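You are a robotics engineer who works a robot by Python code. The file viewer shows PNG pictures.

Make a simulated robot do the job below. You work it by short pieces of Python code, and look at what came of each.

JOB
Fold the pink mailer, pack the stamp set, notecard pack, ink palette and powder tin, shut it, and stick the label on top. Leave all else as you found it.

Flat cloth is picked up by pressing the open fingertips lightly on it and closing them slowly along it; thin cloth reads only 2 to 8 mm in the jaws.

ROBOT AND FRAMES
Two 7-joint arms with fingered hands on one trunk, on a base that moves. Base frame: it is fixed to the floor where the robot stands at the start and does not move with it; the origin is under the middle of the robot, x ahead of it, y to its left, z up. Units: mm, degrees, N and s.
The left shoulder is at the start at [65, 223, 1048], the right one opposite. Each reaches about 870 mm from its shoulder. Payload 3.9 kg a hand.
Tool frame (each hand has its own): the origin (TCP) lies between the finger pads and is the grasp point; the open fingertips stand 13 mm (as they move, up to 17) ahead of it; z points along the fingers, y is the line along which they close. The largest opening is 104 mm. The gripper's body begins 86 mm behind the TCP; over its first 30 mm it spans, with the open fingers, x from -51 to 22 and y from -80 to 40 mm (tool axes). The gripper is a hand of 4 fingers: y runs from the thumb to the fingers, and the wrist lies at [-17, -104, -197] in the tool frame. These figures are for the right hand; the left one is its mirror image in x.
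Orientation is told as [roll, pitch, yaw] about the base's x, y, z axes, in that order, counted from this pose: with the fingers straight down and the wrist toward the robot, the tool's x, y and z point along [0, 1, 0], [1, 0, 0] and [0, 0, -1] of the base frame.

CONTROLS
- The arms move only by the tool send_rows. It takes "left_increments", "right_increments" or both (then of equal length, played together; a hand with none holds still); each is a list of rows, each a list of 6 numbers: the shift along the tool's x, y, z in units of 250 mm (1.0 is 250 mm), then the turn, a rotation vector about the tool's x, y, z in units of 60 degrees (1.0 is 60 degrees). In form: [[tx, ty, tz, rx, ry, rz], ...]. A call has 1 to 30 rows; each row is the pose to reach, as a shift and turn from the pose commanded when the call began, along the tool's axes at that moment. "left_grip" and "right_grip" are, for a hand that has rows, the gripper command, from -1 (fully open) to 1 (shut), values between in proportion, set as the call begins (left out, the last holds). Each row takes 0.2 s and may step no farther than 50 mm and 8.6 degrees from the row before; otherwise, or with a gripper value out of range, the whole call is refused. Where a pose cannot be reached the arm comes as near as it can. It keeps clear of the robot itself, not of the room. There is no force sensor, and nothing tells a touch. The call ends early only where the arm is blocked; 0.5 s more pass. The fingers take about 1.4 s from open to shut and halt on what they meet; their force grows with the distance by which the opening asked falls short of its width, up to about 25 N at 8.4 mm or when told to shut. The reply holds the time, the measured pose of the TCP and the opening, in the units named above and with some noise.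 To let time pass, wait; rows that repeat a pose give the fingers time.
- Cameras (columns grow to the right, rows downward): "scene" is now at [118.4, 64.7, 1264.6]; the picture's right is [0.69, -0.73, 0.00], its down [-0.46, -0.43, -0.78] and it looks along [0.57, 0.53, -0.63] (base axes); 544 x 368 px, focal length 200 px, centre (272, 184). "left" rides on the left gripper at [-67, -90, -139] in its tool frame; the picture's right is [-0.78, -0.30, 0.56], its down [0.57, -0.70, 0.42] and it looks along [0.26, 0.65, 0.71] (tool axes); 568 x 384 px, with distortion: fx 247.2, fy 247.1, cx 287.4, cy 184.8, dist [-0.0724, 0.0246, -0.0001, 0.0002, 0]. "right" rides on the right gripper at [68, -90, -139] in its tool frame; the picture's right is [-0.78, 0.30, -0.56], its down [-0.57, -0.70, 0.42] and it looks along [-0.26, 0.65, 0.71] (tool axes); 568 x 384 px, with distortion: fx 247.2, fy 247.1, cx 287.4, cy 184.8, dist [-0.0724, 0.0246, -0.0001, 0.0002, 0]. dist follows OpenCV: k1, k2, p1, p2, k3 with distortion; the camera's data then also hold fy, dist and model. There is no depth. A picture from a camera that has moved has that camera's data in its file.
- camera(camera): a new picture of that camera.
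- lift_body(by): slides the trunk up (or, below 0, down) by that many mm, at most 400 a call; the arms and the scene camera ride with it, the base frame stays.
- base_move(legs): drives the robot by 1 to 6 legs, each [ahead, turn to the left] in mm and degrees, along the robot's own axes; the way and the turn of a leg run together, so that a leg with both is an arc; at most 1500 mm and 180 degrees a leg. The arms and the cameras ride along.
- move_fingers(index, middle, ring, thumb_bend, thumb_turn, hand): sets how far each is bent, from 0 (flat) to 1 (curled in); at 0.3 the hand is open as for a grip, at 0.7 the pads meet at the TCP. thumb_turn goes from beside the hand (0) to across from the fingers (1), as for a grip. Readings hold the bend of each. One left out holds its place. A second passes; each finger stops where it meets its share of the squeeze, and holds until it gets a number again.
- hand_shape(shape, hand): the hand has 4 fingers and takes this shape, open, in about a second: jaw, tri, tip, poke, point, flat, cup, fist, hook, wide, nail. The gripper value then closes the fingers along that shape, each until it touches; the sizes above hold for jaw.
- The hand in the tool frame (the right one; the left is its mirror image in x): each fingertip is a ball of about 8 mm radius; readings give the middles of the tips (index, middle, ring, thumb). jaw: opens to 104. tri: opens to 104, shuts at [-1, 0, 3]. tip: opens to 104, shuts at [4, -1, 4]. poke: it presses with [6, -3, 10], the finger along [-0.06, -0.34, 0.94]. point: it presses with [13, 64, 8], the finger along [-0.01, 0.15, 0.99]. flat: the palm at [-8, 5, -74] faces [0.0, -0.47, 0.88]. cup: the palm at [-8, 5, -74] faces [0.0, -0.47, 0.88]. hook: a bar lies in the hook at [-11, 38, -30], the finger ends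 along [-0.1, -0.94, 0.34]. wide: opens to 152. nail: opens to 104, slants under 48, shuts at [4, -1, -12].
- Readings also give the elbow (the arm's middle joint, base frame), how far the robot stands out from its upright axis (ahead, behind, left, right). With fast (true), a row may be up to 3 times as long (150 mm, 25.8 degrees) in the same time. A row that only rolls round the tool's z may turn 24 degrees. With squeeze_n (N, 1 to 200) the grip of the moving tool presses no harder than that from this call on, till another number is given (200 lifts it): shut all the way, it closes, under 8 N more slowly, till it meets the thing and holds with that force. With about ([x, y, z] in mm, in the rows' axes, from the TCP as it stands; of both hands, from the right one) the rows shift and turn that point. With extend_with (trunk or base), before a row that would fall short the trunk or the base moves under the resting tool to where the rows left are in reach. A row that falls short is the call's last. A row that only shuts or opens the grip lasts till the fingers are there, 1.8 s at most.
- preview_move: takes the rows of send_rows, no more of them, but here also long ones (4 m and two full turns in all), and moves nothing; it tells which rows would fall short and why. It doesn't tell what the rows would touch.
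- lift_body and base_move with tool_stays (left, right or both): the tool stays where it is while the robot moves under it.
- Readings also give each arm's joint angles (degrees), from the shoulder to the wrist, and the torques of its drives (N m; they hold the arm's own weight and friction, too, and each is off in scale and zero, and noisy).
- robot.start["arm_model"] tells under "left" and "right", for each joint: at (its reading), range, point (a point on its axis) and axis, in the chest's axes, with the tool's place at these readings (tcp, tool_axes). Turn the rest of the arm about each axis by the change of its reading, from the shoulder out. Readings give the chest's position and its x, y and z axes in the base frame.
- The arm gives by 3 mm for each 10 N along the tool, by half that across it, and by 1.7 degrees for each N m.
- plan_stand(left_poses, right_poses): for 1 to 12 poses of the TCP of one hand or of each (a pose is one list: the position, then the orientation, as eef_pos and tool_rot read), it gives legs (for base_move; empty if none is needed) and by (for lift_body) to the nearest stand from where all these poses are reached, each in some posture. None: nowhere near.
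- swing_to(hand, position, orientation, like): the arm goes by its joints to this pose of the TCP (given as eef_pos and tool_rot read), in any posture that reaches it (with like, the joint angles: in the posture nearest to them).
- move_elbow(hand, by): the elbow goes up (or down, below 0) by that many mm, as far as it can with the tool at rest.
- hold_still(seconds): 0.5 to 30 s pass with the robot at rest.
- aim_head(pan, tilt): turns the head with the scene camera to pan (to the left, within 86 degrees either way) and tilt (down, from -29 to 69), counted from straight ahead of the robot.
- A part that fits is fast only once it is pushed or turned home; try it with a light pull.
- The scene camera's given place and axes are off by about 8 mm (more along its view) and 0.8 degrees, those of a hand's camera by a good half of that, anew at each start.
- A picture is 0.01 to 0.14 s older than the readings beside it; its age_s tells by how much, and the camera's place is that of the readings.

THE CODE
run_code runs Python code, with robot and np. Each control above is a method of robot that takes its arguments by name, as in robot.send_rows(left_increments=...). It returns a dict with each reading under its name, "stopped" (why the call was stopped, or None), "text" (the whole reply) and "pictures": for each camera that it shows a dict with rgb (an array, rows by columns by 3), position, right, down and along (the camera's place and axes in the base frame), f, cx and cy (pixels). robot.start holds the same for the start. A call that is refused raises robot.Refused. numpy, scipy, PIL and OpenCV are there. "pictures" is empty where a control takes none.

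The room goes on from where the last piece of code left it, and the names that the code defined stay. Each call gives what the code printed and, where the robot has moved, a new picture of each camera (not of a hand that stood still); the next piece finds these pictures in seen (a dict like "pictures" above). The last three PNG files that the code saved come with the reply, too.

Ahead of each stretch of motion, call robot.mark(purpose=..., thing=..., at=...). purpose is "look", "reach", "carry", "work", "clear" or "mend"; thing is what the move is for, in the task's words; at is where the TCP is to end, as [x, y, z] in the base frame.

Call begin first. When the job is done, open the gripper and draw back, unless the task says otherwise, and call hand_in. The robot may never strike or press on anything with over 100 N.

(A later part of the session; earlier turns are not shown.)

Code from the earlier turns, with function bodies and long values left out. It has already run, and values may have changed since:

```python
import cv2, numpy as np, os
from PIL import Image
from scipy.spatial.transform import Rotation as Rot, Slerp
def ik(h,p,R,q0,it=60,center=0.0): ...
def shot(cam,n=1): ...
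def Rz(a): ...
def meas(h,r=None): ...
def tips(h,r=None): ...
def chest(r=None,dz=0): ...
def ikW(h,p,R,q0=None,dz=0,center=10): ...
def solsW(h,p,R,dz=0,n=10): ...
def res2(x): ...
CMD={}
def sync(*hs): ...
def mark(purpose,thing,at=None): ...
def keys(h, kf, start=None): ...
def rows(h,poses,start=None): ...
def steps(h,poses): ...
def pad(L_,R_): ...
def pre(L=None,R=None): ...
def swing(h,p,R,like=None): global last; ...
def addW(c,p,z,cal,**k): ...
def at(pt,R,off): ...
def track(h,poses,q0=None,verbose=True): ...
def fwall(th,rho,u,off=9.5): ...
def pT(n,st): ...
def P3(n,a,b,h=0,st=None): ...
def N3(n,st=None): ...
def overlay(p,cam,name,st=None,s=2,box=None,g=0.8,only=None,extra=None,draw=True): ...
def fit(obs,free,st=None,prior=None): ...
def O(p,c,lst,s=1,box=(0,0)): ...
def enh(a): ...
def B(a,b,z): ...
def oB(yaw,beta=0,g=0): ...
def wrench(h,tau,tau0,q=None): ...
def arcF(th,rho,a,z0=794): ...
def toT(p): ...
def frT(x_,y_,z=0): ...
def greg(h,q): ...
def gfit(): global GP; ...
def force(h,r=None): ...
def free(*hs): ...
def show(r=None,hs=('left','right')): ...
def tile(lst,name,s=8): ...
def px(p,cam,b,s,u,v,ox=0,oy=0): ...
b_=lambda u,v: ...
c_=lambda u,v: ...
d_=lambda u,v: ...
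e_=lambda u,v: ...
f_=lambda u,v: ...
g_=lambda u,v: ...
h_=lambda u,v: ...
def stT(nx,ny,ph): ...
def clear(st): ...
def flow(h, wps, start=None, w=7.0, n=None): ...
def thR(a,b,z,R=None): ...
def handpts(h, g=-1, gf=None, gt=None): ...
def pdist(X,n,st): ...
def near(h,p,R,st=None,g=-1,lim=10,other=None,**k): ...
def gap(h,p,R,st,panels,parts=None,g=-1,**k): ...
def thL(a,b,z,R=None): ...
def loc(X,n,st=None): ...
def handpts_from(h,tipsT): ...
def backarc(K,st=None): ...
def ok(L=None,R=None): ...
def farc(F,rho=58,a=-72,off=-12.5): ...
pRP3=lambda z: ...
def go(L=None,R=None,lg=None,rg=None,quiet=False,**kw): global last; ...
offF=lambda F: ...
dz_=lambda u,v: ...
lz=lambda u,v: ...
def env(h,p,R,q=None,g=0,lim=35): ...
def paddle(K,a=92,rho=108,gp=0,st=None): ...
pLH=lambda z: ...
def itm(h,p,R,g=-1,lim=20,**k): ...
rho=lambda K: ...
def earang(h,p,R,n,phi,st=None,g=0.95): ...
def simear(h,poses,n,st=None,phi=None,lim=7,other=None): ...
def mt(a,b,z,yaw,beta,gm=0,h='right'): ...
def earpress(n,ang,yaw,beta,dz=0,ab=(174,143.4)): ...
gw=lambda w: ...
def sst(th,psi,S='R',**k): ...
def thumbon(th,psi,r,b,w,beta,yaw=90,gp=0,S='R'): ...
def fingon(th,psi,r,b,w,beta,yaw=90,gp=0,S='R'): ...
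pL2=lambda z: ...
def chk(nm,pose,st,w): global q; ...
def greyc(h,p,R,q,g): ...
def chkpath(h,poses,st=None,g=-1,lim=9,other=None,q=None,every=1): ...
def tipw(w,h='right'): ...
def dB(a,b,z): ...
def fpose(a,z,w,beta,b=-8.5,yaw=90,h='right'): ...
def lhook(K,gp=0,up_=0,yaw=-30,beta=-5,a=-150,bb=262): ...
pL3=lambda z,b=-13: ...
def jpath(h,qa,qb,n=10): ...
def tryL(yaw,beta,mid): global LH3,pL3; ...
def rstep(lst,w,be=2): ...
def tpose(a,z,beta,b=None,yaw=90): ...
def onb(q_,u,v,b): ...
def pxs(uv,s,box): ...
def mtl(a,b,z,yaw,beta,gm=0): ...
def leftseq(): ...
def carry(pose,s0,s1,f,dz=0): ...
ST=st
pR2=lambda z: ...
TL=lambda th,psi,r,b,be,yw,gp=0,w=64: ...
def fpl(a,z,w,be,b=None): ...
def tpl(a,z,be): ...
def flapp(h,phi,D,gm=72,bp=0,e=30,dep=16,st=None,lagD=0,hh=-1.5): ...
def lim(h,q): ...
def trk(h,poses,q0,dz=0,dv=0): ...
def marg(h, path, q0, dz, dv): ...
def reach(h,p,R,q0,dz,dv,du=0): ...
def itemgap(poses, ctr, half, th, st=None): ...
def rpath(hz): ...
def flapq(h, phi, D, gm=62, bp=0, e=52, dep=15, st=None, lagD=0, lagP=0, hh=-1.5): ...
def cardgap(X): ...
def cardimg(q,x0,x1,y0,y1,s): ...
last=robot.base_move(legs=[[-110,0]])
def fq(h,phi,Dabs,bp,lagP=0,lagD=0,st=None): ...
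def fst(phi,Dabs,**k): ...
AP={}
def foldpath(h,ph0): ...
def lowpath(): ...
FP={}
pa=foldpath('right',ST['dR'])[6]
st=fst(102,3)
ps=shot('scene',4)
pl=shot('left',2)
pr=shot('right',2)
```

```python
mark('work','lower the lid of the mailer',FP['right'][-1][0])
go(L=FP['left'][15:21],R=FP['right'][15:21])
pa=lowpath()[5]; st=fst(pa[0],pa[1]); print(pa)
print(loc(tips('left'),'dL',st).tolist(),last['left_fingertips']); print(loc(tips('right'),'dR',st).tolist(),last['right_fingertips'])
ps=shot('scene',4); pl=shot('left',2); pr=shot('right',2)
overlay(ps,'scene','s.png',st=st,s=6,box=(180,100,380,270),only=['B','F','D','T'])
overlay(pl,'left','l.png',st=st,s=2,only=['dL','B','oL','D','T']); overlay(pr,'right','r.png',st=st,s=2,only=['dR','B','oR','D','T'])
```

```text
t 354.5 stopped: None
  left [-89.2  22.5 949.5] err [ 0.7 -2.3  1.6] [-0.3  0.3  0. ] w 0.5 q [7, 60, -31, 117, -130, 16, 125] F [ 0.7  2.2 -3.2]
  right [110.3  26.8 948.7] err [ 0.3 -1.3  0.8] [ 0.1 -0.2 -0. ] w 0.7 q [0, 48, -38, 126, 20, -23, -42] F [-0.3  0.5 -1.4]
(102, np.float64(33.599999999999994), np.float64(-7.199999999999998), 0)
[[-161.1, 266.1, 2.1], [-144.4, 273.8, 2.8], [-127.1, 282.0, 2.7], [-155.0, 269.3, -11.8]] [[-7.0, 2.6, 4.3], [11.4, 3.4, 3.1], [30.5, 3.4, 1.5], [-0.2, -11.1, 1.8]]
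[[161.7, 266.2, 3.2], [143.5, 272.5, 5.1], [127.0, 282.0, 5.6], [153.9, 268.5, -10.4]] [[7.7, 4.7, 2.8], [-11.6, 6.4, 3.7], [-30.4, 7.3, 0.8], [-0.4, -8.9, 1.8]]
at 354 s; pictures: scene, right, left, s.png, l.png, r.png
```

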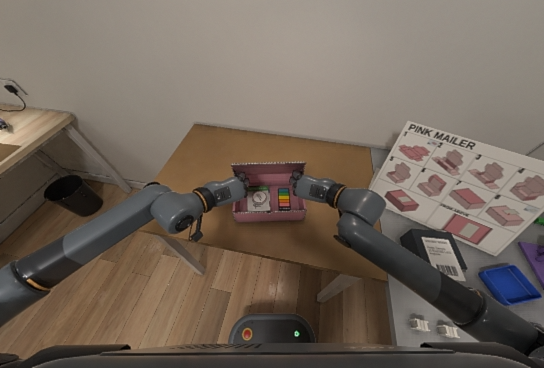

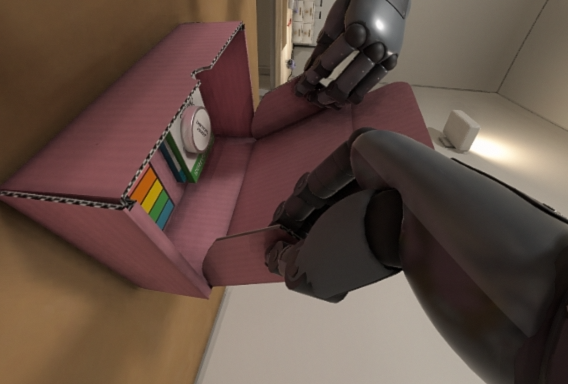

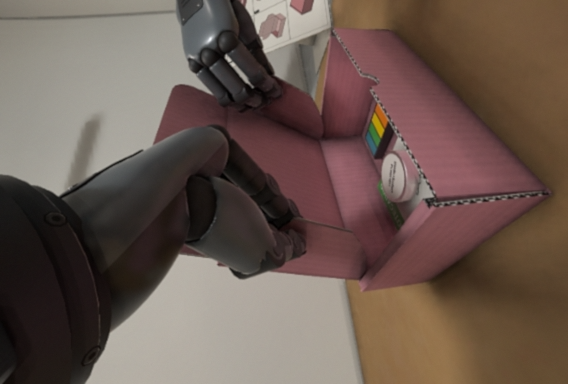

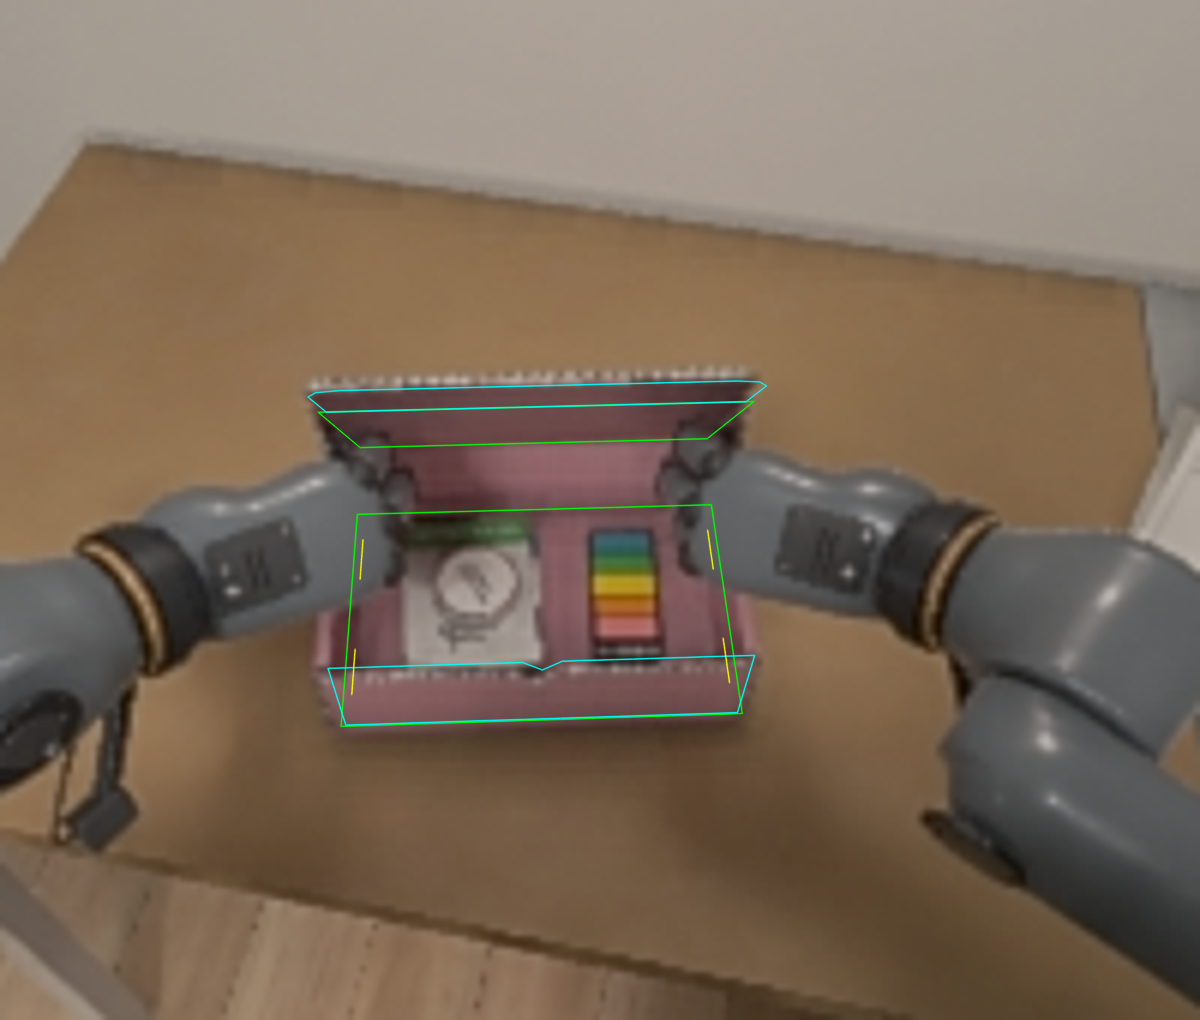

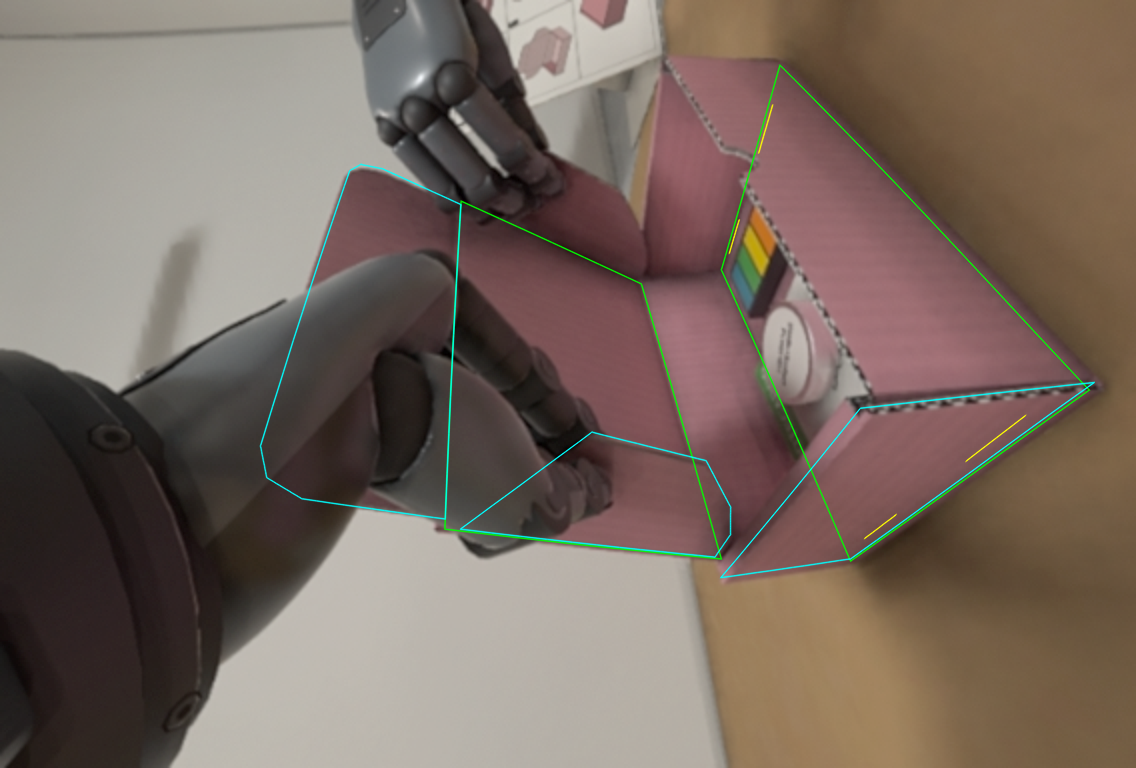

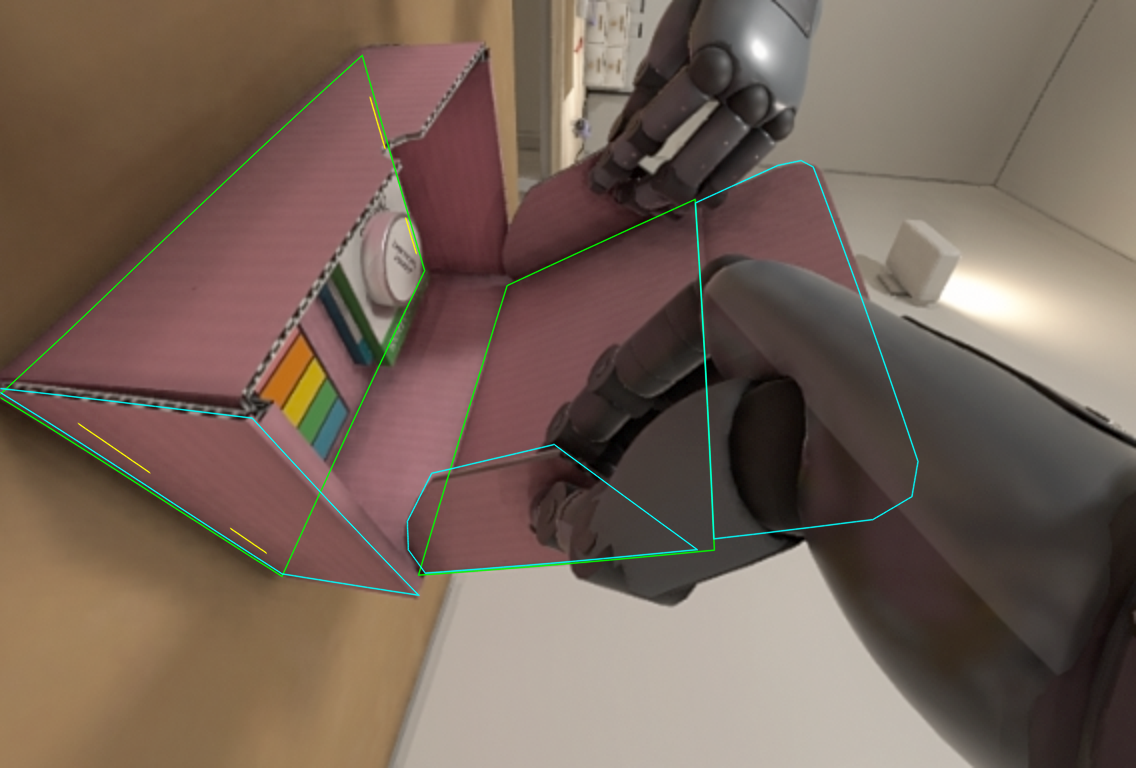

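```python
for h in FP:
    p,R=FP[h][-1]; N,Pn,Rd=handpts(h,0.95); X=p+Pn@R.T; print(h,'lowest',(X[:,2]-Rd).min().round(),near(h,p,R,st=fst(94,54),g=.95,lim=22),env(h,p,R,None,g=.95,lim=80))
go(L=FP['left'][21:],R=FP['right'][21:])
pa=lowpath()[-1]; st=fst(pa[0],pa[1]); print(pa)
print(loc(tips('left'),'dL',st).tolist(),last['left_fingertips']); print(loc(tips('right'),'dR',st).tolist(),last['right_fingertips'])
ps=shot('scene',4); pl=shot('left',2); pr=shot('right',2)
overlay(ps,'scene','s.png',st=st,s=6,box=(180,100,380,270),only=['B','F','D','T'])
overlay(pl,'left','l.png',st=st,s=2,only=['dR','B','oL','D','T']); overlay(pr,'right','r.png',st=st,s=2,only=['dL','B','oR','D','T'])
```

```text
left lowest 846.0 rng/D+:7 rngP/D+:19 rng/T+:12 rngP/T+:15 idx/dL+:0 mid/dL+:0 rng/dL+:-0 th/dL-:-0 thP/dL-:12 th/oL-:21 thP/oL-:20 idx/sL-:21 th/sL-:20 thP/sL-:19 idx/iL-:21 th/iL+:22 
right lowest 846.0 rng/D+:7 rngP/D+:19 rng/T+:12 rngP/T+:15 idx/dR+:0 mid/dR+:0 rng/dR+:-0 th/dR-:-0 thP/dR-:12 th/oR-:21 thP/oR-:20 idx/sR-:21 th/sR-:20 thP/sR-:19 idx/iR-:21 th/iR+:22 
t 355.7 stopped: None
  left [-96.    2.8 907.1] err [ 0.1 -2.1  0.2] [0.3 0.2 0.1] w 0.5 q [10, 66, -48, 109, -141, -16, 116] F [-1.3  0.6 -0.8]
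  right [116.    6.2 907. ] err [-0.9 -2.1  0.1] [ 0.1 -0.2 -0. ] w 0.7 q [-5, 50, -44, 115, 12, 9, -58] F [ 2.3  0.1 -1.2]
(np.float64(94.0), np.float64(54.0), np.float64(-12.0), 0)
[[-161.0, 265.5, 1.7], [-144.4, 273.4, 2.3], [-127.2, 281.9, 2.1], [-154.5, 267.6, -12.2]] [[-7.0, 2.6, 4.3], [11.4, 3.4, 3.1], [30.5, 3.4, 1.5], [-0.2, -11.1, 1.8]]
[[162.5, 266.9, 4.3], [144.3, 273.4, 6.2], [128.3, 283.4, 6.5], [154.2, 268.2, -9.2]] [[7.7, 4.7, 2.8], [-11.6, 6.4, 3.7], [-30.2, 7.3, 0.3], [-0.4, -8.9, 1.8]]
at 356 s; pictures: scene, right, left, s.png, l.png, r.png
```

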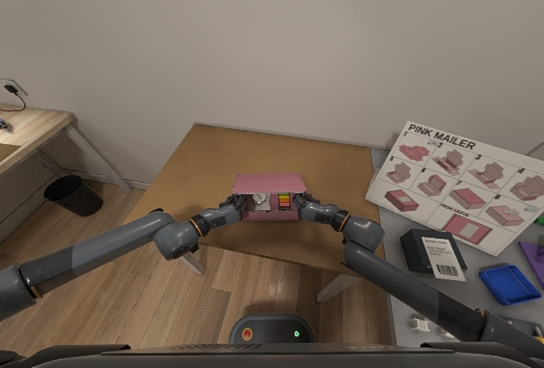

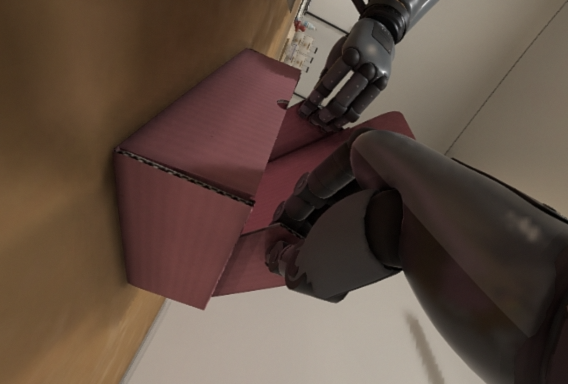

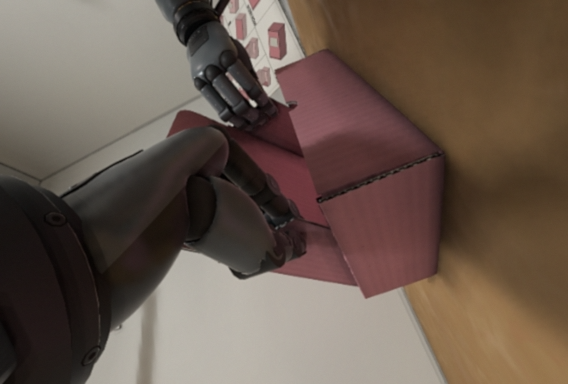

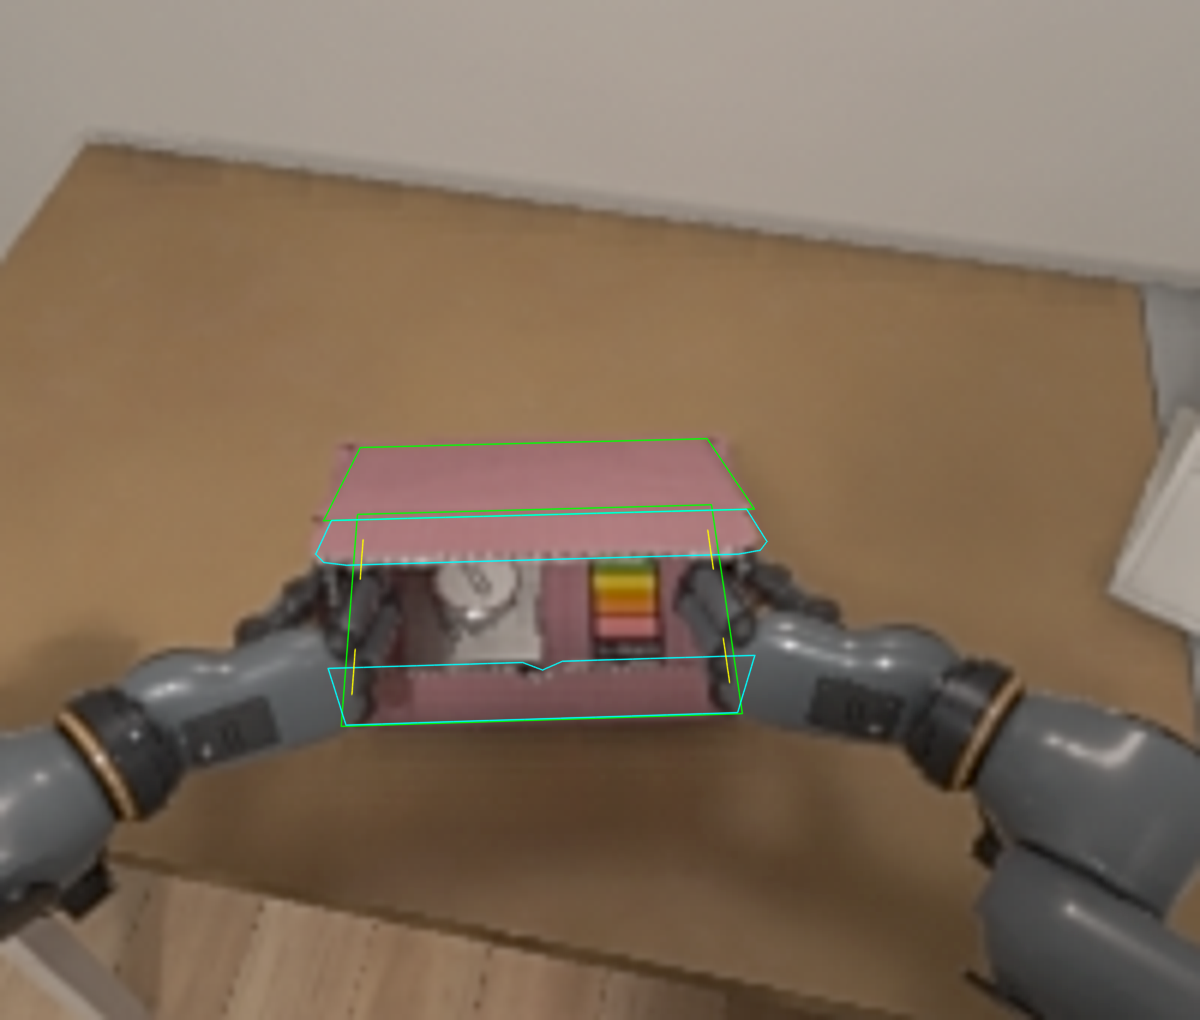

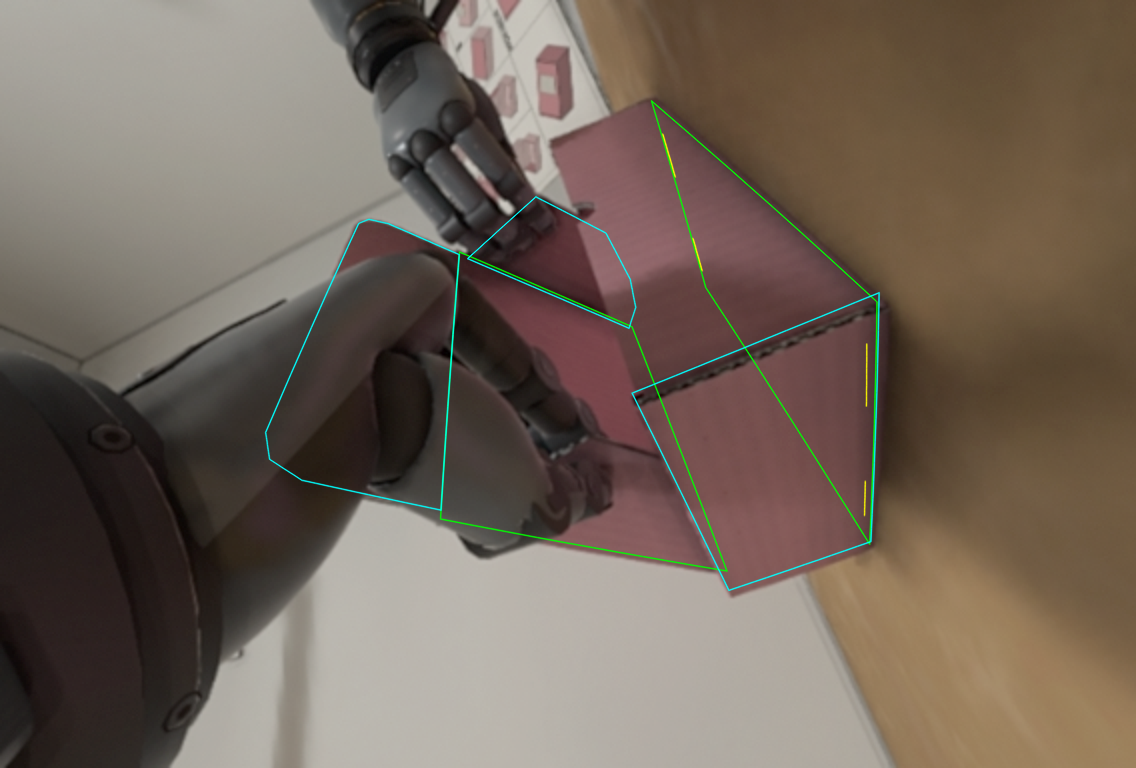

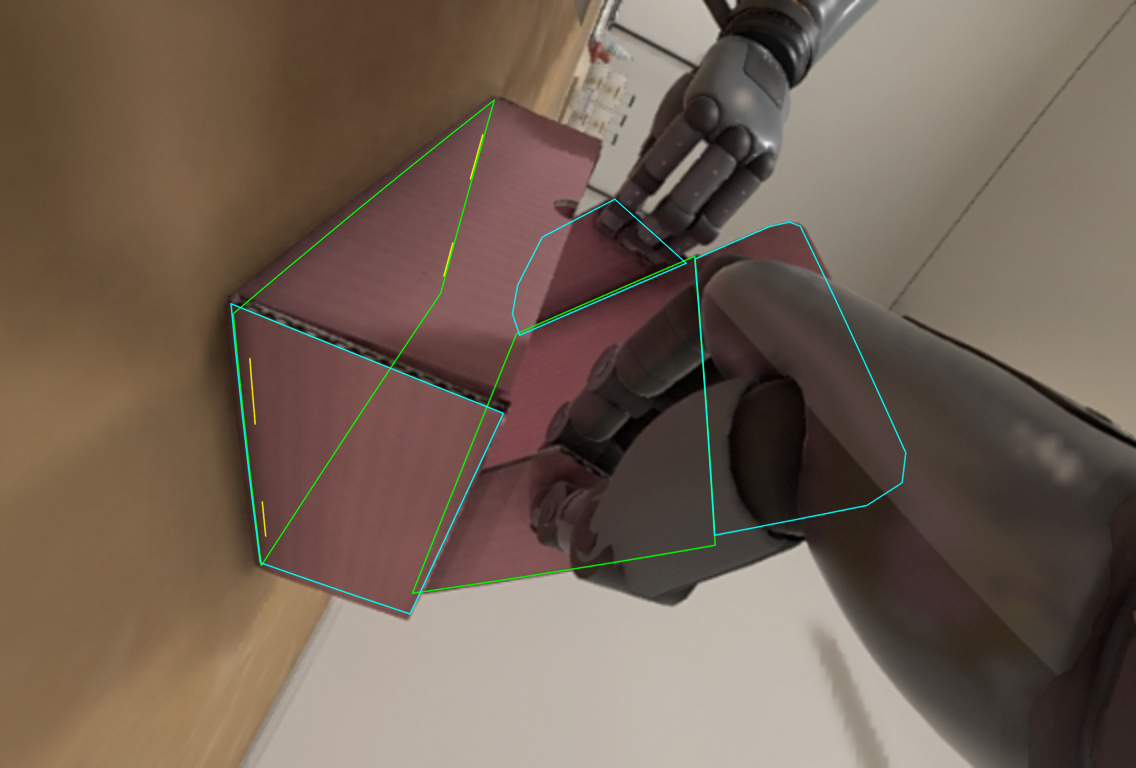

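```python
ST.update(u=9,v=46.5,K=88.5,D=55.5,dL=90,dR=90,T=0)
WT=56; aP=-8
def tst(Da,T,st=None): return dict(st or ST,D=Da+90-ST['K'],T=T)
def tuckp(Da,T,r,gf=None,be=None,gt=0,st=None,w=WT):
    s=tst(Da,T,st); th=P3('T',aP,306+r,-10-gt,s); to,fo=tipw(w); fo=np.array([fo[0],fo[1],3.9])
    def pose(b): R=oB(0,b,2.0); return at(th,R,to),R
    if be is None:
        f=lambda b:-((pose(b)[0]+pose(b)[1]@fo-pT('D',s)[1])@pT('D',s)[0])[2]-10-gf
        from scipy.optimize import brentq
        be=brentq(f,-80,50)
    p,R=pose(be); return p,R,be,loc(p+R@fo,'D',s)
for Da,T,r,gf in [(54,0,57,30),(54,28,54,14),(54,45,52,7),(55,65,50,0),(56,80,48,-1),(58,95,47,-1),(61,110,46,-1),(65,110,46,-1),(68,108,46,-1)]:
    p,R,be,fl=tuckp(Da,T,r,gf); s=tst(Da,T); print(Da,T,round(be),fl,loc(p,'B'),'tip',loc(P3('T',0,373.5,-3,s),'B'),near('right',p,R,st=s,g=gw(WT),lim=7))
p0,R0_=CMD['right']; pe,Re=tuckp(54,0,57,be=0)[:2]
sl=Slerp([0,1],Rot.from_matrix([R0_,Re])); print(np.degrees((Rot.from_matrix(R0_.T@Re)).magnitude()))
Rr=keys('right',[(1,p0,R0_),(2,p0-R0_[:,2]*10,R0_),(4,p0-R0_[:,2]*48+[6,0,0],sl(0.03).as_matrix()),(8,B(168,-135,965),sl(0.27).as_matrix()),(12,B(130,-112,1036),sl(0.53).as_matrix()),(17,B(25,-62,1046),sl(0.86).as_matrix()),(20,pe+[0,0,16],Re),(21,pe+[0,0,5],Re)])
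chkpath('right',Rr,g=[gw(22)]*4+[gw(w) for w in np.minimum(WT,22+14*np.arange(1,len(Rr)-3))],lim=14,other=(*meas('left'),.95))
print(ok(R=Rr))
```

```text
54 0 11 [ -7.9 297.5 -40. ] [ -8.1 -48.8 198.4] tip [  0.  -97.8 202.7] th/T-:0
54 28 1 [ -7.5 298.  -24. ] [ -7.9 -59.8 180. ] tip [  -0.  -110.7  172.7] th/T-:0
54 45 -5 [ -7.3 293.6 -17. ] [ -7.8 -60.7 168.1] tip [   0.  -111.   152.7] idx/D-:7 mid/D-:6 th/T-:0
55 65 -10 [ -7.  283.2 -10. ] [ -7.7 -57.8 151.3] tip [  -0.  -104.9  127.1] idx/D-:-0 mid/D-:-1 rng/D-:1 th/T-:0
56 80 -14 [ -6.8 274.3  -9. ] [ -7.6 -52.1 140.8] tip [  0.  -95.2 109.9] idx/D-:-1 mid/D-:-2 rng/D-:-1 th/T-:-0
58 95 -19 [ -6.7 264.   -9. ] [ -7.5 -45.4 129.4] tip [  0.  -82.1  93.4] idx/D-:-1 mid/D-:-2 rng/D-:-1 th/T-:-0
61 110 -20 [ -6.6 250.2  -9. ] [ -7.5 -36.5 117.1] tip [  0.  -66.3  79.4] idx/D-:-1 mid/D-:-2 rng/D-:-1 th/T-:-1
65 110 -24 [ -6.4 250.2  -9. ] [ -7.4 -39.5 108.7] tip [  0.  -66.5  69.2] idx/D-:-1 mid/D-:-2 rng/D-:-1 th/T-:-1
68 108 -27 [ -6.3 252.1  -9. ] [ -7.3 -43.  102.9] tip [  0.  -68.6  61.6] idx/D-:-1 mid/D-:-2 rng/D-:-1 th/T-:-0
116.13001397553208
0 [107 -40 104] [-5, 50, -44, 115, 12, 9, -57] rng/D+:6 rng/T+:11 idx/dR+:13 mid/dR+:11 rng/dR+:9 th/dR-:7   
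1 [109 -50 106] [-7, 51, -43, 116, 12, 9, -58] rng/D+:9 rng/T+:12 idx/dR+:11 mid/dR+:10 rng/dR+:8 th/dR-:9   
2 [114 -67 110] [-11, 51, -41, 120, 11, 8, -58] idx/dR+:10 mid/dR+:9 rng/dR+:11   
3 [122 -86 116] [-16, 52, -38, 123, 10, 7, -58]    
4 [ 134 -102  124] [-23, 50, -33, 128, 11, 3, -56]    
5 [ 149 -118  135] [-30, 48, -29, 134, 11, -1, -53]    
6 [ 162 -130  148] [-36, 46, -25, 139, 11, -5, -50]    
7 [ 168 -135  162] [-38, 43, -24, 142, 4, -10, -39]    
8 [ 164 -133  180] [-35, 48, -25, 142, -21, -16, -4]    
9 [ 156 -127  203] [-11, 81, -40, 142, -49, -33, 59]    
10 [ 143 -120  222] [-4, 87, -44, 142, -47, -38, 71]    
11 [ 130 -112  233] [7, 85, -52, 142, -39, -45, 71]    
12 [ 113 -103  236] [-27, -21, -40, 142, -25, -66, -42]    
13 [ 90 -92 239] [-19, -18, -40, 140, -28, -72, -28]    
14 [ 66 -80 241] [-11, -19, -40, 134, -32, -78, -16]    
15 [ 43 -70 243] [-3, -19, -39, 128, -34, -85, -4]    
16 [ 25 -62 243] [4, -19, -37, 123, -33, -91, 5]    
17 [ 10 -56 239] [8, -19, -36, 119, -32, -94, 12]    
18 [ -2 -51 231] [11, -19, -35, 115, -30, -97, 19]    
19 [ -8 -49 221] [12, -19, -34, 113, -29, -99, 24] th/T-:13   
20 [ -8 -49 210] [12, -17, -35, 113, -27, -98, 26] th/T-:4   
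steps {'right': (np.float64(27.3), np.float64(7.7))} 21
right hand would fall short: row 11, 12, 13, 14, 15, 16, 17, 18, 19, 20, 21 (row 11: joint 4 at its end (1 is at the shoulder); short by 21.0 mm and 7.0 degrees; another posture of the arm reaches the last pose; with extend_with the robot looks for a place from which the rows are in reach)
right fingertips at the last pose, as now bent (base frame): [[716.0, 440.0, 1009.0], [732.0, 448.0, 1008.0], [749.0, 458.0, 1011.0], [729.0, 430.0, 1010.0]]
False
at 356 s; pictures: scene
```

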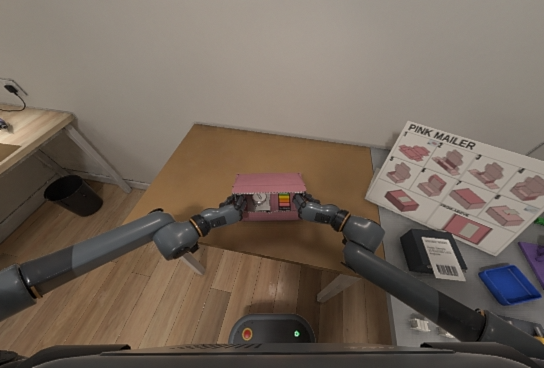

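```python
def Lpose(Da,T,r,s_,gf=0,gt=0,st=None):
    s=tst(Da,T,st); th=P3('T',aP,306+r,-10-gt,s); fi=P3('D',aP,151.5+s_,-10-gf,s); d=fi-th
    w=np.linalg.norm(d)-16; db=Rz(-s['yaw'])@d; be=-np.degrees(np.arctan2(db[2],db[1])); R=oB(0,be-0.7,2.0)
    return at(th,R,tipw(w)[0]),R,round(be,1),round(w,1)
for a in [(55,65,50,132),(56,80,48,133),(58,95,47,134),(61,110,46,135),(65,110,46,135),(68,108,46,135)]:
    p,R,be,w=Lpose(*a); print(a,be,w,loc(p,'B'),near('right',p,R,st=tst(a[0],a[1]),g=gw(w),lim=9))
pe,Re=tuckp(54,0,57,be=0)[:2]
Rm=oB(75,-5,-38); print(Rm.round(2),R0_.round(2),np.degrees(Rot.from_matrix(R0_.T@Rm).magnitude()),np.degrees(Rot.from_matrix(Re.T@Rm).magnitude()))
Rm=Rot.from_rotvec(np.radians(-48)*np.array([1,0,0])).as_matrix()@R0_; print(Rm.round(2),np.degrees(Rot.from_matrix(Re.T@Rm).magnitude()))
s1_=Slerp([0,1],Rot.from_matrix([R0_,Rm])); s2_=Slerp([0,1],Rot.from_matrix([Rm,Re]))
Rr=keys('right',[(1,p0,R0_),(2,p0-R0_[:,2]*10,R0_),(4,p0-R0_[:,2]*44+[12,0,0],s1_(0.03).as_matrix()),(7,B(186,-84,930),s1_(0.4).as_matrix()),(11,B(190,-40,1000),Rm),(15,B(120,-30,1040),s2_(0.3).as_matrix()),(21,B(20,-45,1042),s2_(0.78).as_matrix()),(24,pe+[0,0,16],Re),(25,pe+[0,0,5],Re)])
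chkpath('right',Rr,g=[gw(22)]*7+[gw(w) for w in np.minimum(WT,22+14*np.arange(1,len(Rr)-6))],lim=14,other=(*meas('left'),.95))
print(ok(R=Rr))
```

```text
(55, 65, 50, 132) -9.4 55.8 [ -7.7 -57.9 151.4] idx/D-:-0 mid/D-:-1 rng/D-:1 th/T-:0
(56, 80, 48, 133) -20.9 50.4 [ -7.5 -56.4 144. ] idx/D-:-0 mid/D-:-1 rng/D-:0 th/T-:-0
(58, 95, 47, 134) -34.1 45.3 [ -7.3 -55.2 135.1] idx/D-:-0 mid/D-:-1 rng/D-:-0 th/T-:-0
(61, 110, 46, 135) -48.9 39.9 [ -7.2 -53.7 125.4] idx/D-:-0 mid/D-:-1 rng/D-:-1 idx/T+:9 mid/T+:8 rng/T+:7 th/T-:-0
(65, 110, 46, 135) -52.9 39.9 [ -7.1 -57.2 115.9] idx/D-:-0 mid/D-:-1 rng/D-:-1 idx/T+:9 mid/T+:8 rng/T+:7 th/T-:-0
(68, 108, 46, 135) -54.3 40.5 [ -7.1 -60.1 108.8] th/F+:7 idx/D-:-0 mid/D-:-1 rng/D-:-1 idx/T+:9 mid/T+:9 rng/T+:7 th/T-:-0
[[-0.19 -0.98  0.06]
 [-0.76  0.19  0.62]
 [-0.62  0.07 -0.79]] [[-0.06 -0.98 -0.2 ]
 [-0.26 -0.18  0.95]
 [-0.96  0.11 -0.24]] 41.53133472777433 85.11598646191845
[[-0.06 -0.98 -0.2 ]
 [-0.89 -0.04  0.46]
 [-0.45  0.2  -0.87]] 92.52347151370002
0 [107 -40 104] [-5, 50, -44, 115, 12, 9, -57] rng/D+:6 rng/T+:11 idx/dR+:13 mid/dR+:11 rng/dR+:9 th/dR-:7   
1 [109 -50 106] [-7, 51, -43, 116, 12, 9, -58] rng/D+:9 rng/T+:12 idx/dR+:11 mid/dR+:10 rng/dR+:8 th/dR-:9   
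2 [116 -68 110] [-10, 53, -41, 120, 11, 9, -57] idx/dR+:10 mid/dR+:10 rng/dR+:12   
3 [127 -82 114] [-14, 56, -40, 122, 11, 9, -57]    
4 [148 -83 118] [-12, 63, -39, 125, 15, 8, -50]    
5 [173 -84 122] [-10, 72, -38, 126, 19, 9, -43]    
6 [186 -84 127] [-6, 80, -41, 128, 23, 9, -36]    
7 [188 -78 139] [6, 88, -50, 129, 26, 8, -26]    
8 [189 -64 159] [34, 94, -74, 128, 23, 10, -9]    
9 [190 -49 180] [62, 95, -98, 123, 7, 16, 18]    
10 [190 -40 197] [76, 93, -109, 117, -4, 23, 40]    
11 [182 -36 210] [79, 94, -109, 119, -6, 18, 49]    
12 [164 -33 223] [84, 92, -113, 122, -8, 11, 60]    
13 [141 -31 233] [93, 90, -119, 124, -10, 3, 71]    
14 [120 -30 237] [101, 86, -126, 127, -7, -5, 78]    
15 [102 -31 238] [105, 81, -129, 129, -1, -14, 82]    
16 [ 84 -33 238] [108, 77, -129, 132, 6, -22, 86]    
17 [ 66 -36 238] [108, 73, -127, 134, 13, -31, 90]    
18 [ 49 -40 239] [108, 68, -124, 135, 20, -38, 94]    
19 [ 33 -43 239] [108, 64, -121, 135, 27, -45, 98]    
20 [ 20 -45 239] [108, 60, -117, 134, 34, -51, 102]    
21 [  8 -47 236] [107, 56, -114, 133, 40, -56, 107]    
22 [ -3 -48 230] [106, 52, -111, 131, 45, -61, 111]    
23 [ -8 -49 221] [104, 50, -109, 129, 49, -64, 115] th/T-:13   
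24 [ -8 -49 210] [102, 49, -109, 128, 47, -65, 115] th/T-:4   
steps {'right': (np.float64(25.9), np.float64(7.4))} 25
every row is in reach
right fingertips at the last pose, as now bent (base frame): [[716.0, 440.0, 1009.0], [732.0, 448.0, 1008.0], [749.0, 458.0, 1011.0], [729.0, 430.0, 1010.0]]
True
at 356 s; pictures: scene
```

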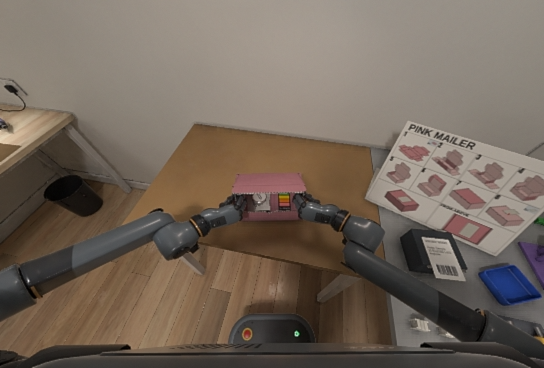

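```python
qa=track('right',Rr[:4],verbose=False); c,A=chest()
for q0 in ([10,40,-40,120,20,-70,50],[20,50,-50,125,25,-65,65]):
    qb,e=ik('right',A.T@(pe+[0,0,16]-c),A.T@Re,q0,it=40); print(qb.round(),e)
J=jpath('right',qa,qb,16)
for p,R in J[::2]: print(loc(p,'B').round(),near('right',p,R,g=gw(40),lim=15))
off=lambda f:dB(40*np.sin(np.pi*f**0.7),-14*np.sin(np.pi*f**0.7),34*np.sin(np.pi*f**1.1))
J2=[(p+off(f),R) for (p,R),f in zip(jpath('right',qa,qb,18),np.arange(1,19)/18)]
J2[-1]=(pe+[0,0,16],Re)
Rr2=Rr[:4]+J2+[(pe+[0,0,5],Re)]
chkpath('right',Rr2,g=[gw(22)]*9+[gw(w) for w in np.minimum(WT,22+14*np.arange(1,len(Rr2)-8))],lim=16,other=(*meas('left'),.95))
print(ok(R=Rr2))
```

```text
[  35.   20.  -50.  121.   10. -104.   64.] 0.01610416419504676
[  44.   31.  -56.  124.   21. -100.   75.] 0.015558050081365588
[118. -70. 109.] rng/D+:15 rng/T+:15 mid/dR+:14 rng/dR+:12
[ 98. -50. 103.] rng/D+:-2 rngP/D+:2 palm/T+:-8 midP/T+:15 rng/T+:-4 rngP/T+:-8 th/dR-:6 thP/dR-:13 th/oR-:14 th/sR-:13
[ 77. -38. 105.] idxP/D+:14 mid/D+:-4 midP/D+:-6 rng/D+:-8 rngP/D-:1 idxP/T+:4 palm/T+:-13 mid/T+:1 midP/T-:-12 rng/T-:6 rngP/T-:3 th/dR+:-8 thP/dR+:-5 th/sR-:15
[ 56. -32. 114.] idx/D+:-8 idxP/D-:-10 mid/D+:-9 midP/D-:1 rng/D-:-4 idx/T+:2 idxP/T-:-8 palm/T-:-12 mid/T-:13 midP/T-:8 thM/T+:-12 wrist/T-:-0 th/dR+:15 thP/dR+:14
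[ 36. -31. 130.] idx/D-:-9 idxP/D-:8 mid/D-:-8 rng/D-:6 thP/D+:13 idx/T-:12 idxP/T-:12 thP/T+:-2 thM/T-:-15 wrist/T-:12
[ 19. -34. 150.] idx/D-:-2 mid/D-:6 th/D+:9 thP/D+:11 th/T+:0 thP/T-:-12 thM/T-:-6
[  5. -39. 176.] th/D+:15 th/T-:-9 thP/T-:-5
[ -5. -45. 205.] th/T-:7
0 [107 -40 104] [-5, 50, -44, 115, 12, 9, -57] rng/D+:6 rng/T+:11 rngP/T+:15 idx/dR+:13 mid/dR+:11 rng/dR+:9 th/dR-:7 thP/dR-:16   
1 [109 -50 106] [-7, 51, -43, 116, 12, 9, -58] rng/D+:9 rng/T+:12 idx/dR+:11 mid/dR+:10 rng/dR+:8 th/dR-:9   
2 [116 -68 110] [-10, 53, -41, 120, 11, 9, -57] idx/dR+:10 mid/dR+:10 rng/dR+:12   
3 [127 -82 114] [-14, 56, -40, 122, 11, 9, -57]    
4 [135 -76 114] [-12, 58, -39, 124, 15, 5, -51] idx/dR-:15 mid/dR-:14 rng/dR-:16   
5 [135 -70 115] [-10, 59, -38, 126, 18, -1, -45] rng/D+:13 rng/T+:8 rngP/T+:8 idx/dR-:9 mid/dR-:6 rng/dR-:8   
6 [132 -64 118] [-8, 58, -38, 127, 22, -7, -40] rng/D+:4 palm/T+:14 rng/T+:-4 rngP/T+:-4 idx/dR-:4 mid/dR-:-0 rng/dR-:2   
7 [127 -59 122] [-6, 57, -37, 129, 24, -14, -35] mid/D+:11 rng/D+:-5 rngP/D-:14 palm/T+:6 mid/T+:5 midP/T+:-1 rng/T-:-7 rngP/T-:-7 idx/dR+:-0 mid/dR-:-7 rng/dR-:-4   
8 [121 -54 127] [-4, 54, -36, 130, 26, -22, -30] mid/D+:-0 midP/D+:9 rng/D-:-5 rngP/D-:13 idx/T+:12 idxP/T+:3 palm/T-:-5 mid/T+:-7 midP/T-:-11 rng/T-:-1 rngP/T-:5 idx/dR+:1 mid/dR+:-7 rng/dR-:-5   
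9 [113 -51 133] [-2, 51, -35, 131, 27, -30, -24] idx/D+:7 idxP/D+:13 mid/D+:-9 midP/D-:8 rng/D-:2 idx/T+:-2 idxP/T+:-12 palm/T+:-9 mid/T-:-8 midP/T-:-2 rng/T-:10 idx/dR+:14 mid/dR+:6 rng/dR+:4   
10 [104 -48 140] [0, 47, -34, 131, 27, -38, -18] idx/D+:-4 idxP/D-:11 mid/D-:-7 midP/D-:15 rng/D-:12 idx/T-:-10 idxP/T-:-7 palm/T-:2 mid/T-:3 midP/T-:11   
11 [ 94 -46 147] [3, 43, -34, 131, 26, -46, -12] idx/D-:-8 idxP/D-:15 mid/D-:2 idx/T-:-5 idxP/T-:7 mid/T-:13 thP/T+:12 thM/T+:7 th/dR-:12   
12 [ 83 -44 155] [5, 39, -34, 131, 25, -54, -6] idx/D-:-4 mid/D-:9 idx/T-:3 th/T+:10 thP/T+:-3 thM/T-:-4 th/dR-:12   
13 [ 72 -44 162] [8, 35, -34, 130, 23, -61, 1] idx/D-:4 mid/D-:16 th/D+:15 idx/T-:9 th/T+:1 thP/T-:-12 thM/T-:-10   
14 [ 61 -43 170] [11, 32, -35, 130, 20, -68, 8] idx/D-:11 th/D+:16 idx/T-:14 th/T+:-6 thP/T+:-11 thM/T-:-1   
15 [ 50 -43 177] [14, 28, -36, 129, 18, -74, 14] th/T-:-10 thP/T-:-11 thM/T-:9   
16 [ 39 -43 185] [16, 24, -37, 127, 15, -80, 21] th/T-:-9 thP/T-:-5   
17 [ 28 -44 192] [19, 21, -39, 126, 12, -86, 27] th/T-:-8 thP/T-:2   
18 [ 18 -45 199] [21, 18, -40, 124, 9, -91, 33] th/T-:-3 thP/T-:8   
19 [  8 -46 206] [24, 15, -41, 122, 6, -96, 39] th/T-:2 thP/T-:14   
20 [  0 -47 213] [26, 12, -43, 121, 2, -101, 45] th/T-:7   
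21 [ -8 -49 221] [28, 9, -44, 119, -2, -105, 51] th/T-:13   
22 [ -8 -49 210] [27, 10, -45, 118, -2, -103, 52] th/T-:4   
steps {'right': (np.float64(20.5), np.float64(7.5))} 23
every row is in reach
right fingertips at the last pose, as now bent (base frame): [[716.0, 440.0, 1009.0], [732.0, 448.0, 1008.0], [749.0, 458.0, 1011.0], [729.0, 430.0, 1010.0]]
True
at 356 s; pictures: scene
```

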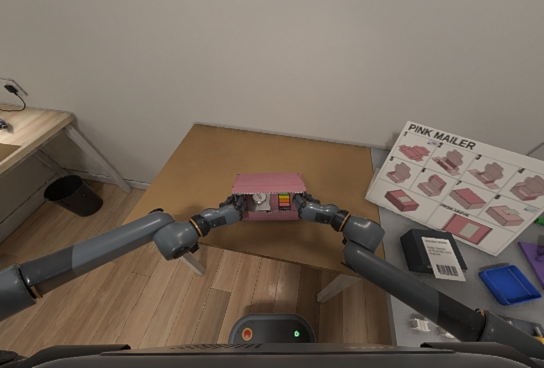

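```python
pe,Re=tuckp(54,0,57,be=-10)[:2]
qb,e=ik('right',A.T@(pe+[0,0,16]-c),A.T@Re,[10,40,-40,120,20,-70,50],it=40); print(qb.round(),e)
n=19; J=jpath('right',qa,qb,n)
P=keys('right',[(1,p0,R0_),(2,p0-R0_[:,2]*10,R0_),(4,Rr[3][0],R0_),(7,B(178,-78,940),R0_),(11,B(176,-52,1005),R0_),(15,B(110,-44,1044),R0_),(20,B(18,-46,1046),R0_),(23,pe+[0,0,17],R0_)])
Rr2=Rr[:4]+[(P[4+i][0],J[i][1]) for i in range(n)]; Rr2[-1]=(pe+[0,0,17],Re); Rr2.append((pe+[0,0,6],Re))
chkpath('right',Rr2,g=[gw(22)]*9+[gw(w) for w in np.minimum(WT,22+14*np.arange(1,len(Rr2)-8))],lim=18,other=(*meas('left'),.95))
print(ok(R=Rr2))
```

```text
[ 32.  22. -54. 124.  -3. -99.  64.] 0.002704342016466374
0 [107 -40 104] [-5, 50, -44, 115, 12, 9, -57] rng/D+:6 rng/T+:11 rngP/T+:15 idx/dR+:13 mid/dR+:11 rng/dR+:9 th/dR-:7 thP/dR-:16   
1 [109 -50 106] [-7, 51, -43, 116, 12, 9, -58] rng/D+:9 rng/T+:12 idx/dR+:11 mid/dR+:10 rng/dR+:8 th/dR-:9   
2 [116 -68 110] [-10, 53, -41, 120, 11, 9, -57] rng/D+:18 rng/T+:17 idx/dR+:10 mid/dR+:10 rng/dR+:12 th/dR-:17   
3 [127 -82 114] [-14, 56, -40, 122, 11, 9, -57]    
4 [146 -82 120] [-14, 60, -37, 125, 14, 7, -51]    
5 [168 -80 128] [-15, 65, -34, 127, 18, 5, -45]    
6 [178 -78 137] [-15, 68, -31, 130, 22, 1, -40]    
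7 [178 -73 150] [-14, 69, -29, 133, 24, -6, -34]    
8 [178 -65 168] [-12, 69, -26, 135, 28, -12, -28]    
9 [177 -57 187] [-9, 70, -24, 137, 31, -19, -22]    
10 [176 -52 202] [-6, 69, -23, 139, 33, -26, -16]    
11 [168 -49 215] [-3, 66, -22, 140, 34, -35, -10]    
12 [151 -47 227] [3, 62, -24, 141, 32, -44, -3]    
13 [130 -45 237] [9, 56, -28, 141, 28, -54, 4]    
14 [110 -44 241] [13, 51, -32, 140, 24, -62, 11]    
15 [ 91 -44 242] [17, 46, -35, 139, 20, -69, 17]    
16 [ 70 -44 242] [21, 41, -39, 137, 16, -75, 24]    
17 [ 50 -45 243] [24, 36, -42, 135, 12, -81, 31]    
18 [ 32 -45 243] [26, 31, -45, 133, 8, -86, 37]    
19 [ 18 -46 243] [28, 27, -47, 130, 5, -91, 43]    
20 [  7 -47 241] [29, 23, -48, 128, 1, -94, 48]    
21 [ -1 -48 235] [29, 20, -50, 126, -3, -97, 54]    
22 [ -8 -50 228] [28, 17, -51, 124, -7, -99, 59] th/T-:14   
23 [ -8 -50 218] [27, 18, -52, 123, -7, -98, 60] th/T-:5 thP/T-:16   
steps {'right': (np.float64(23.4), np.float64(6.4))} 24
every row is in reach
right fingertips at the last pose, as now bent (base frame): [[717.0, 439.0, 1017.0], [733.0, 448.0, 1016.0], [749.0, 458.0, 1020.0], [729.0, 430.0, 1016.0]]
True
at 356 s; pictures: scene
```

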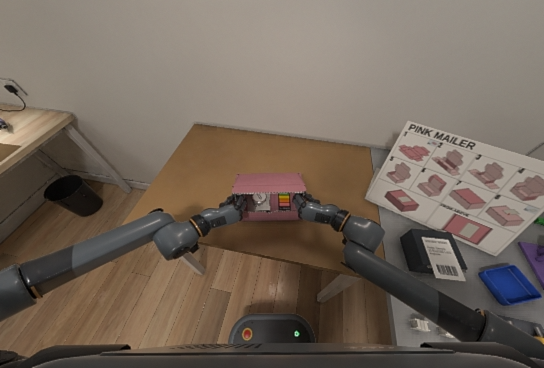

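```python
mark('clear','right dust flap',Rr2[8][0])
go(R=Rr2[:9],rg=gw(22)); show(hs=('left',))
ps=shot('scene',4); pl=shot('left',2); pr=shot('right',2)
overlay(ps,'scene','s.png',s=6,box=(180,100,380,270),only=['B','F','D','T'])
overlay(pl,'left','l.png',s=2,only=['dR','B','oL','D','T']); overlay(pr,'right','r.png',s=2,only=['dR','B','oR','D','T'])
```

```text
t 359.0 stopped: None
  right [185.3 -15.6 970. ] err [-2.3  0.2 -1.4] [-0.  -0.1 -0.2] w 23.5 q [-12, 69, -27, 135, 28, -13, -29] F [ 1.7 -4.2  1.3]
t 359.0 stopped: None
  left [-95.9   3.2 907.3] err [ 0.2 -1.7  0.4] [0.  0.3 0.3] w 0.5 q [10, 66, -47, 109, -141, -16, 116] F [-1.1 -0.4 -1.3]
at 359 s; pictures: scene, right, s.png, l.png, r.png
```

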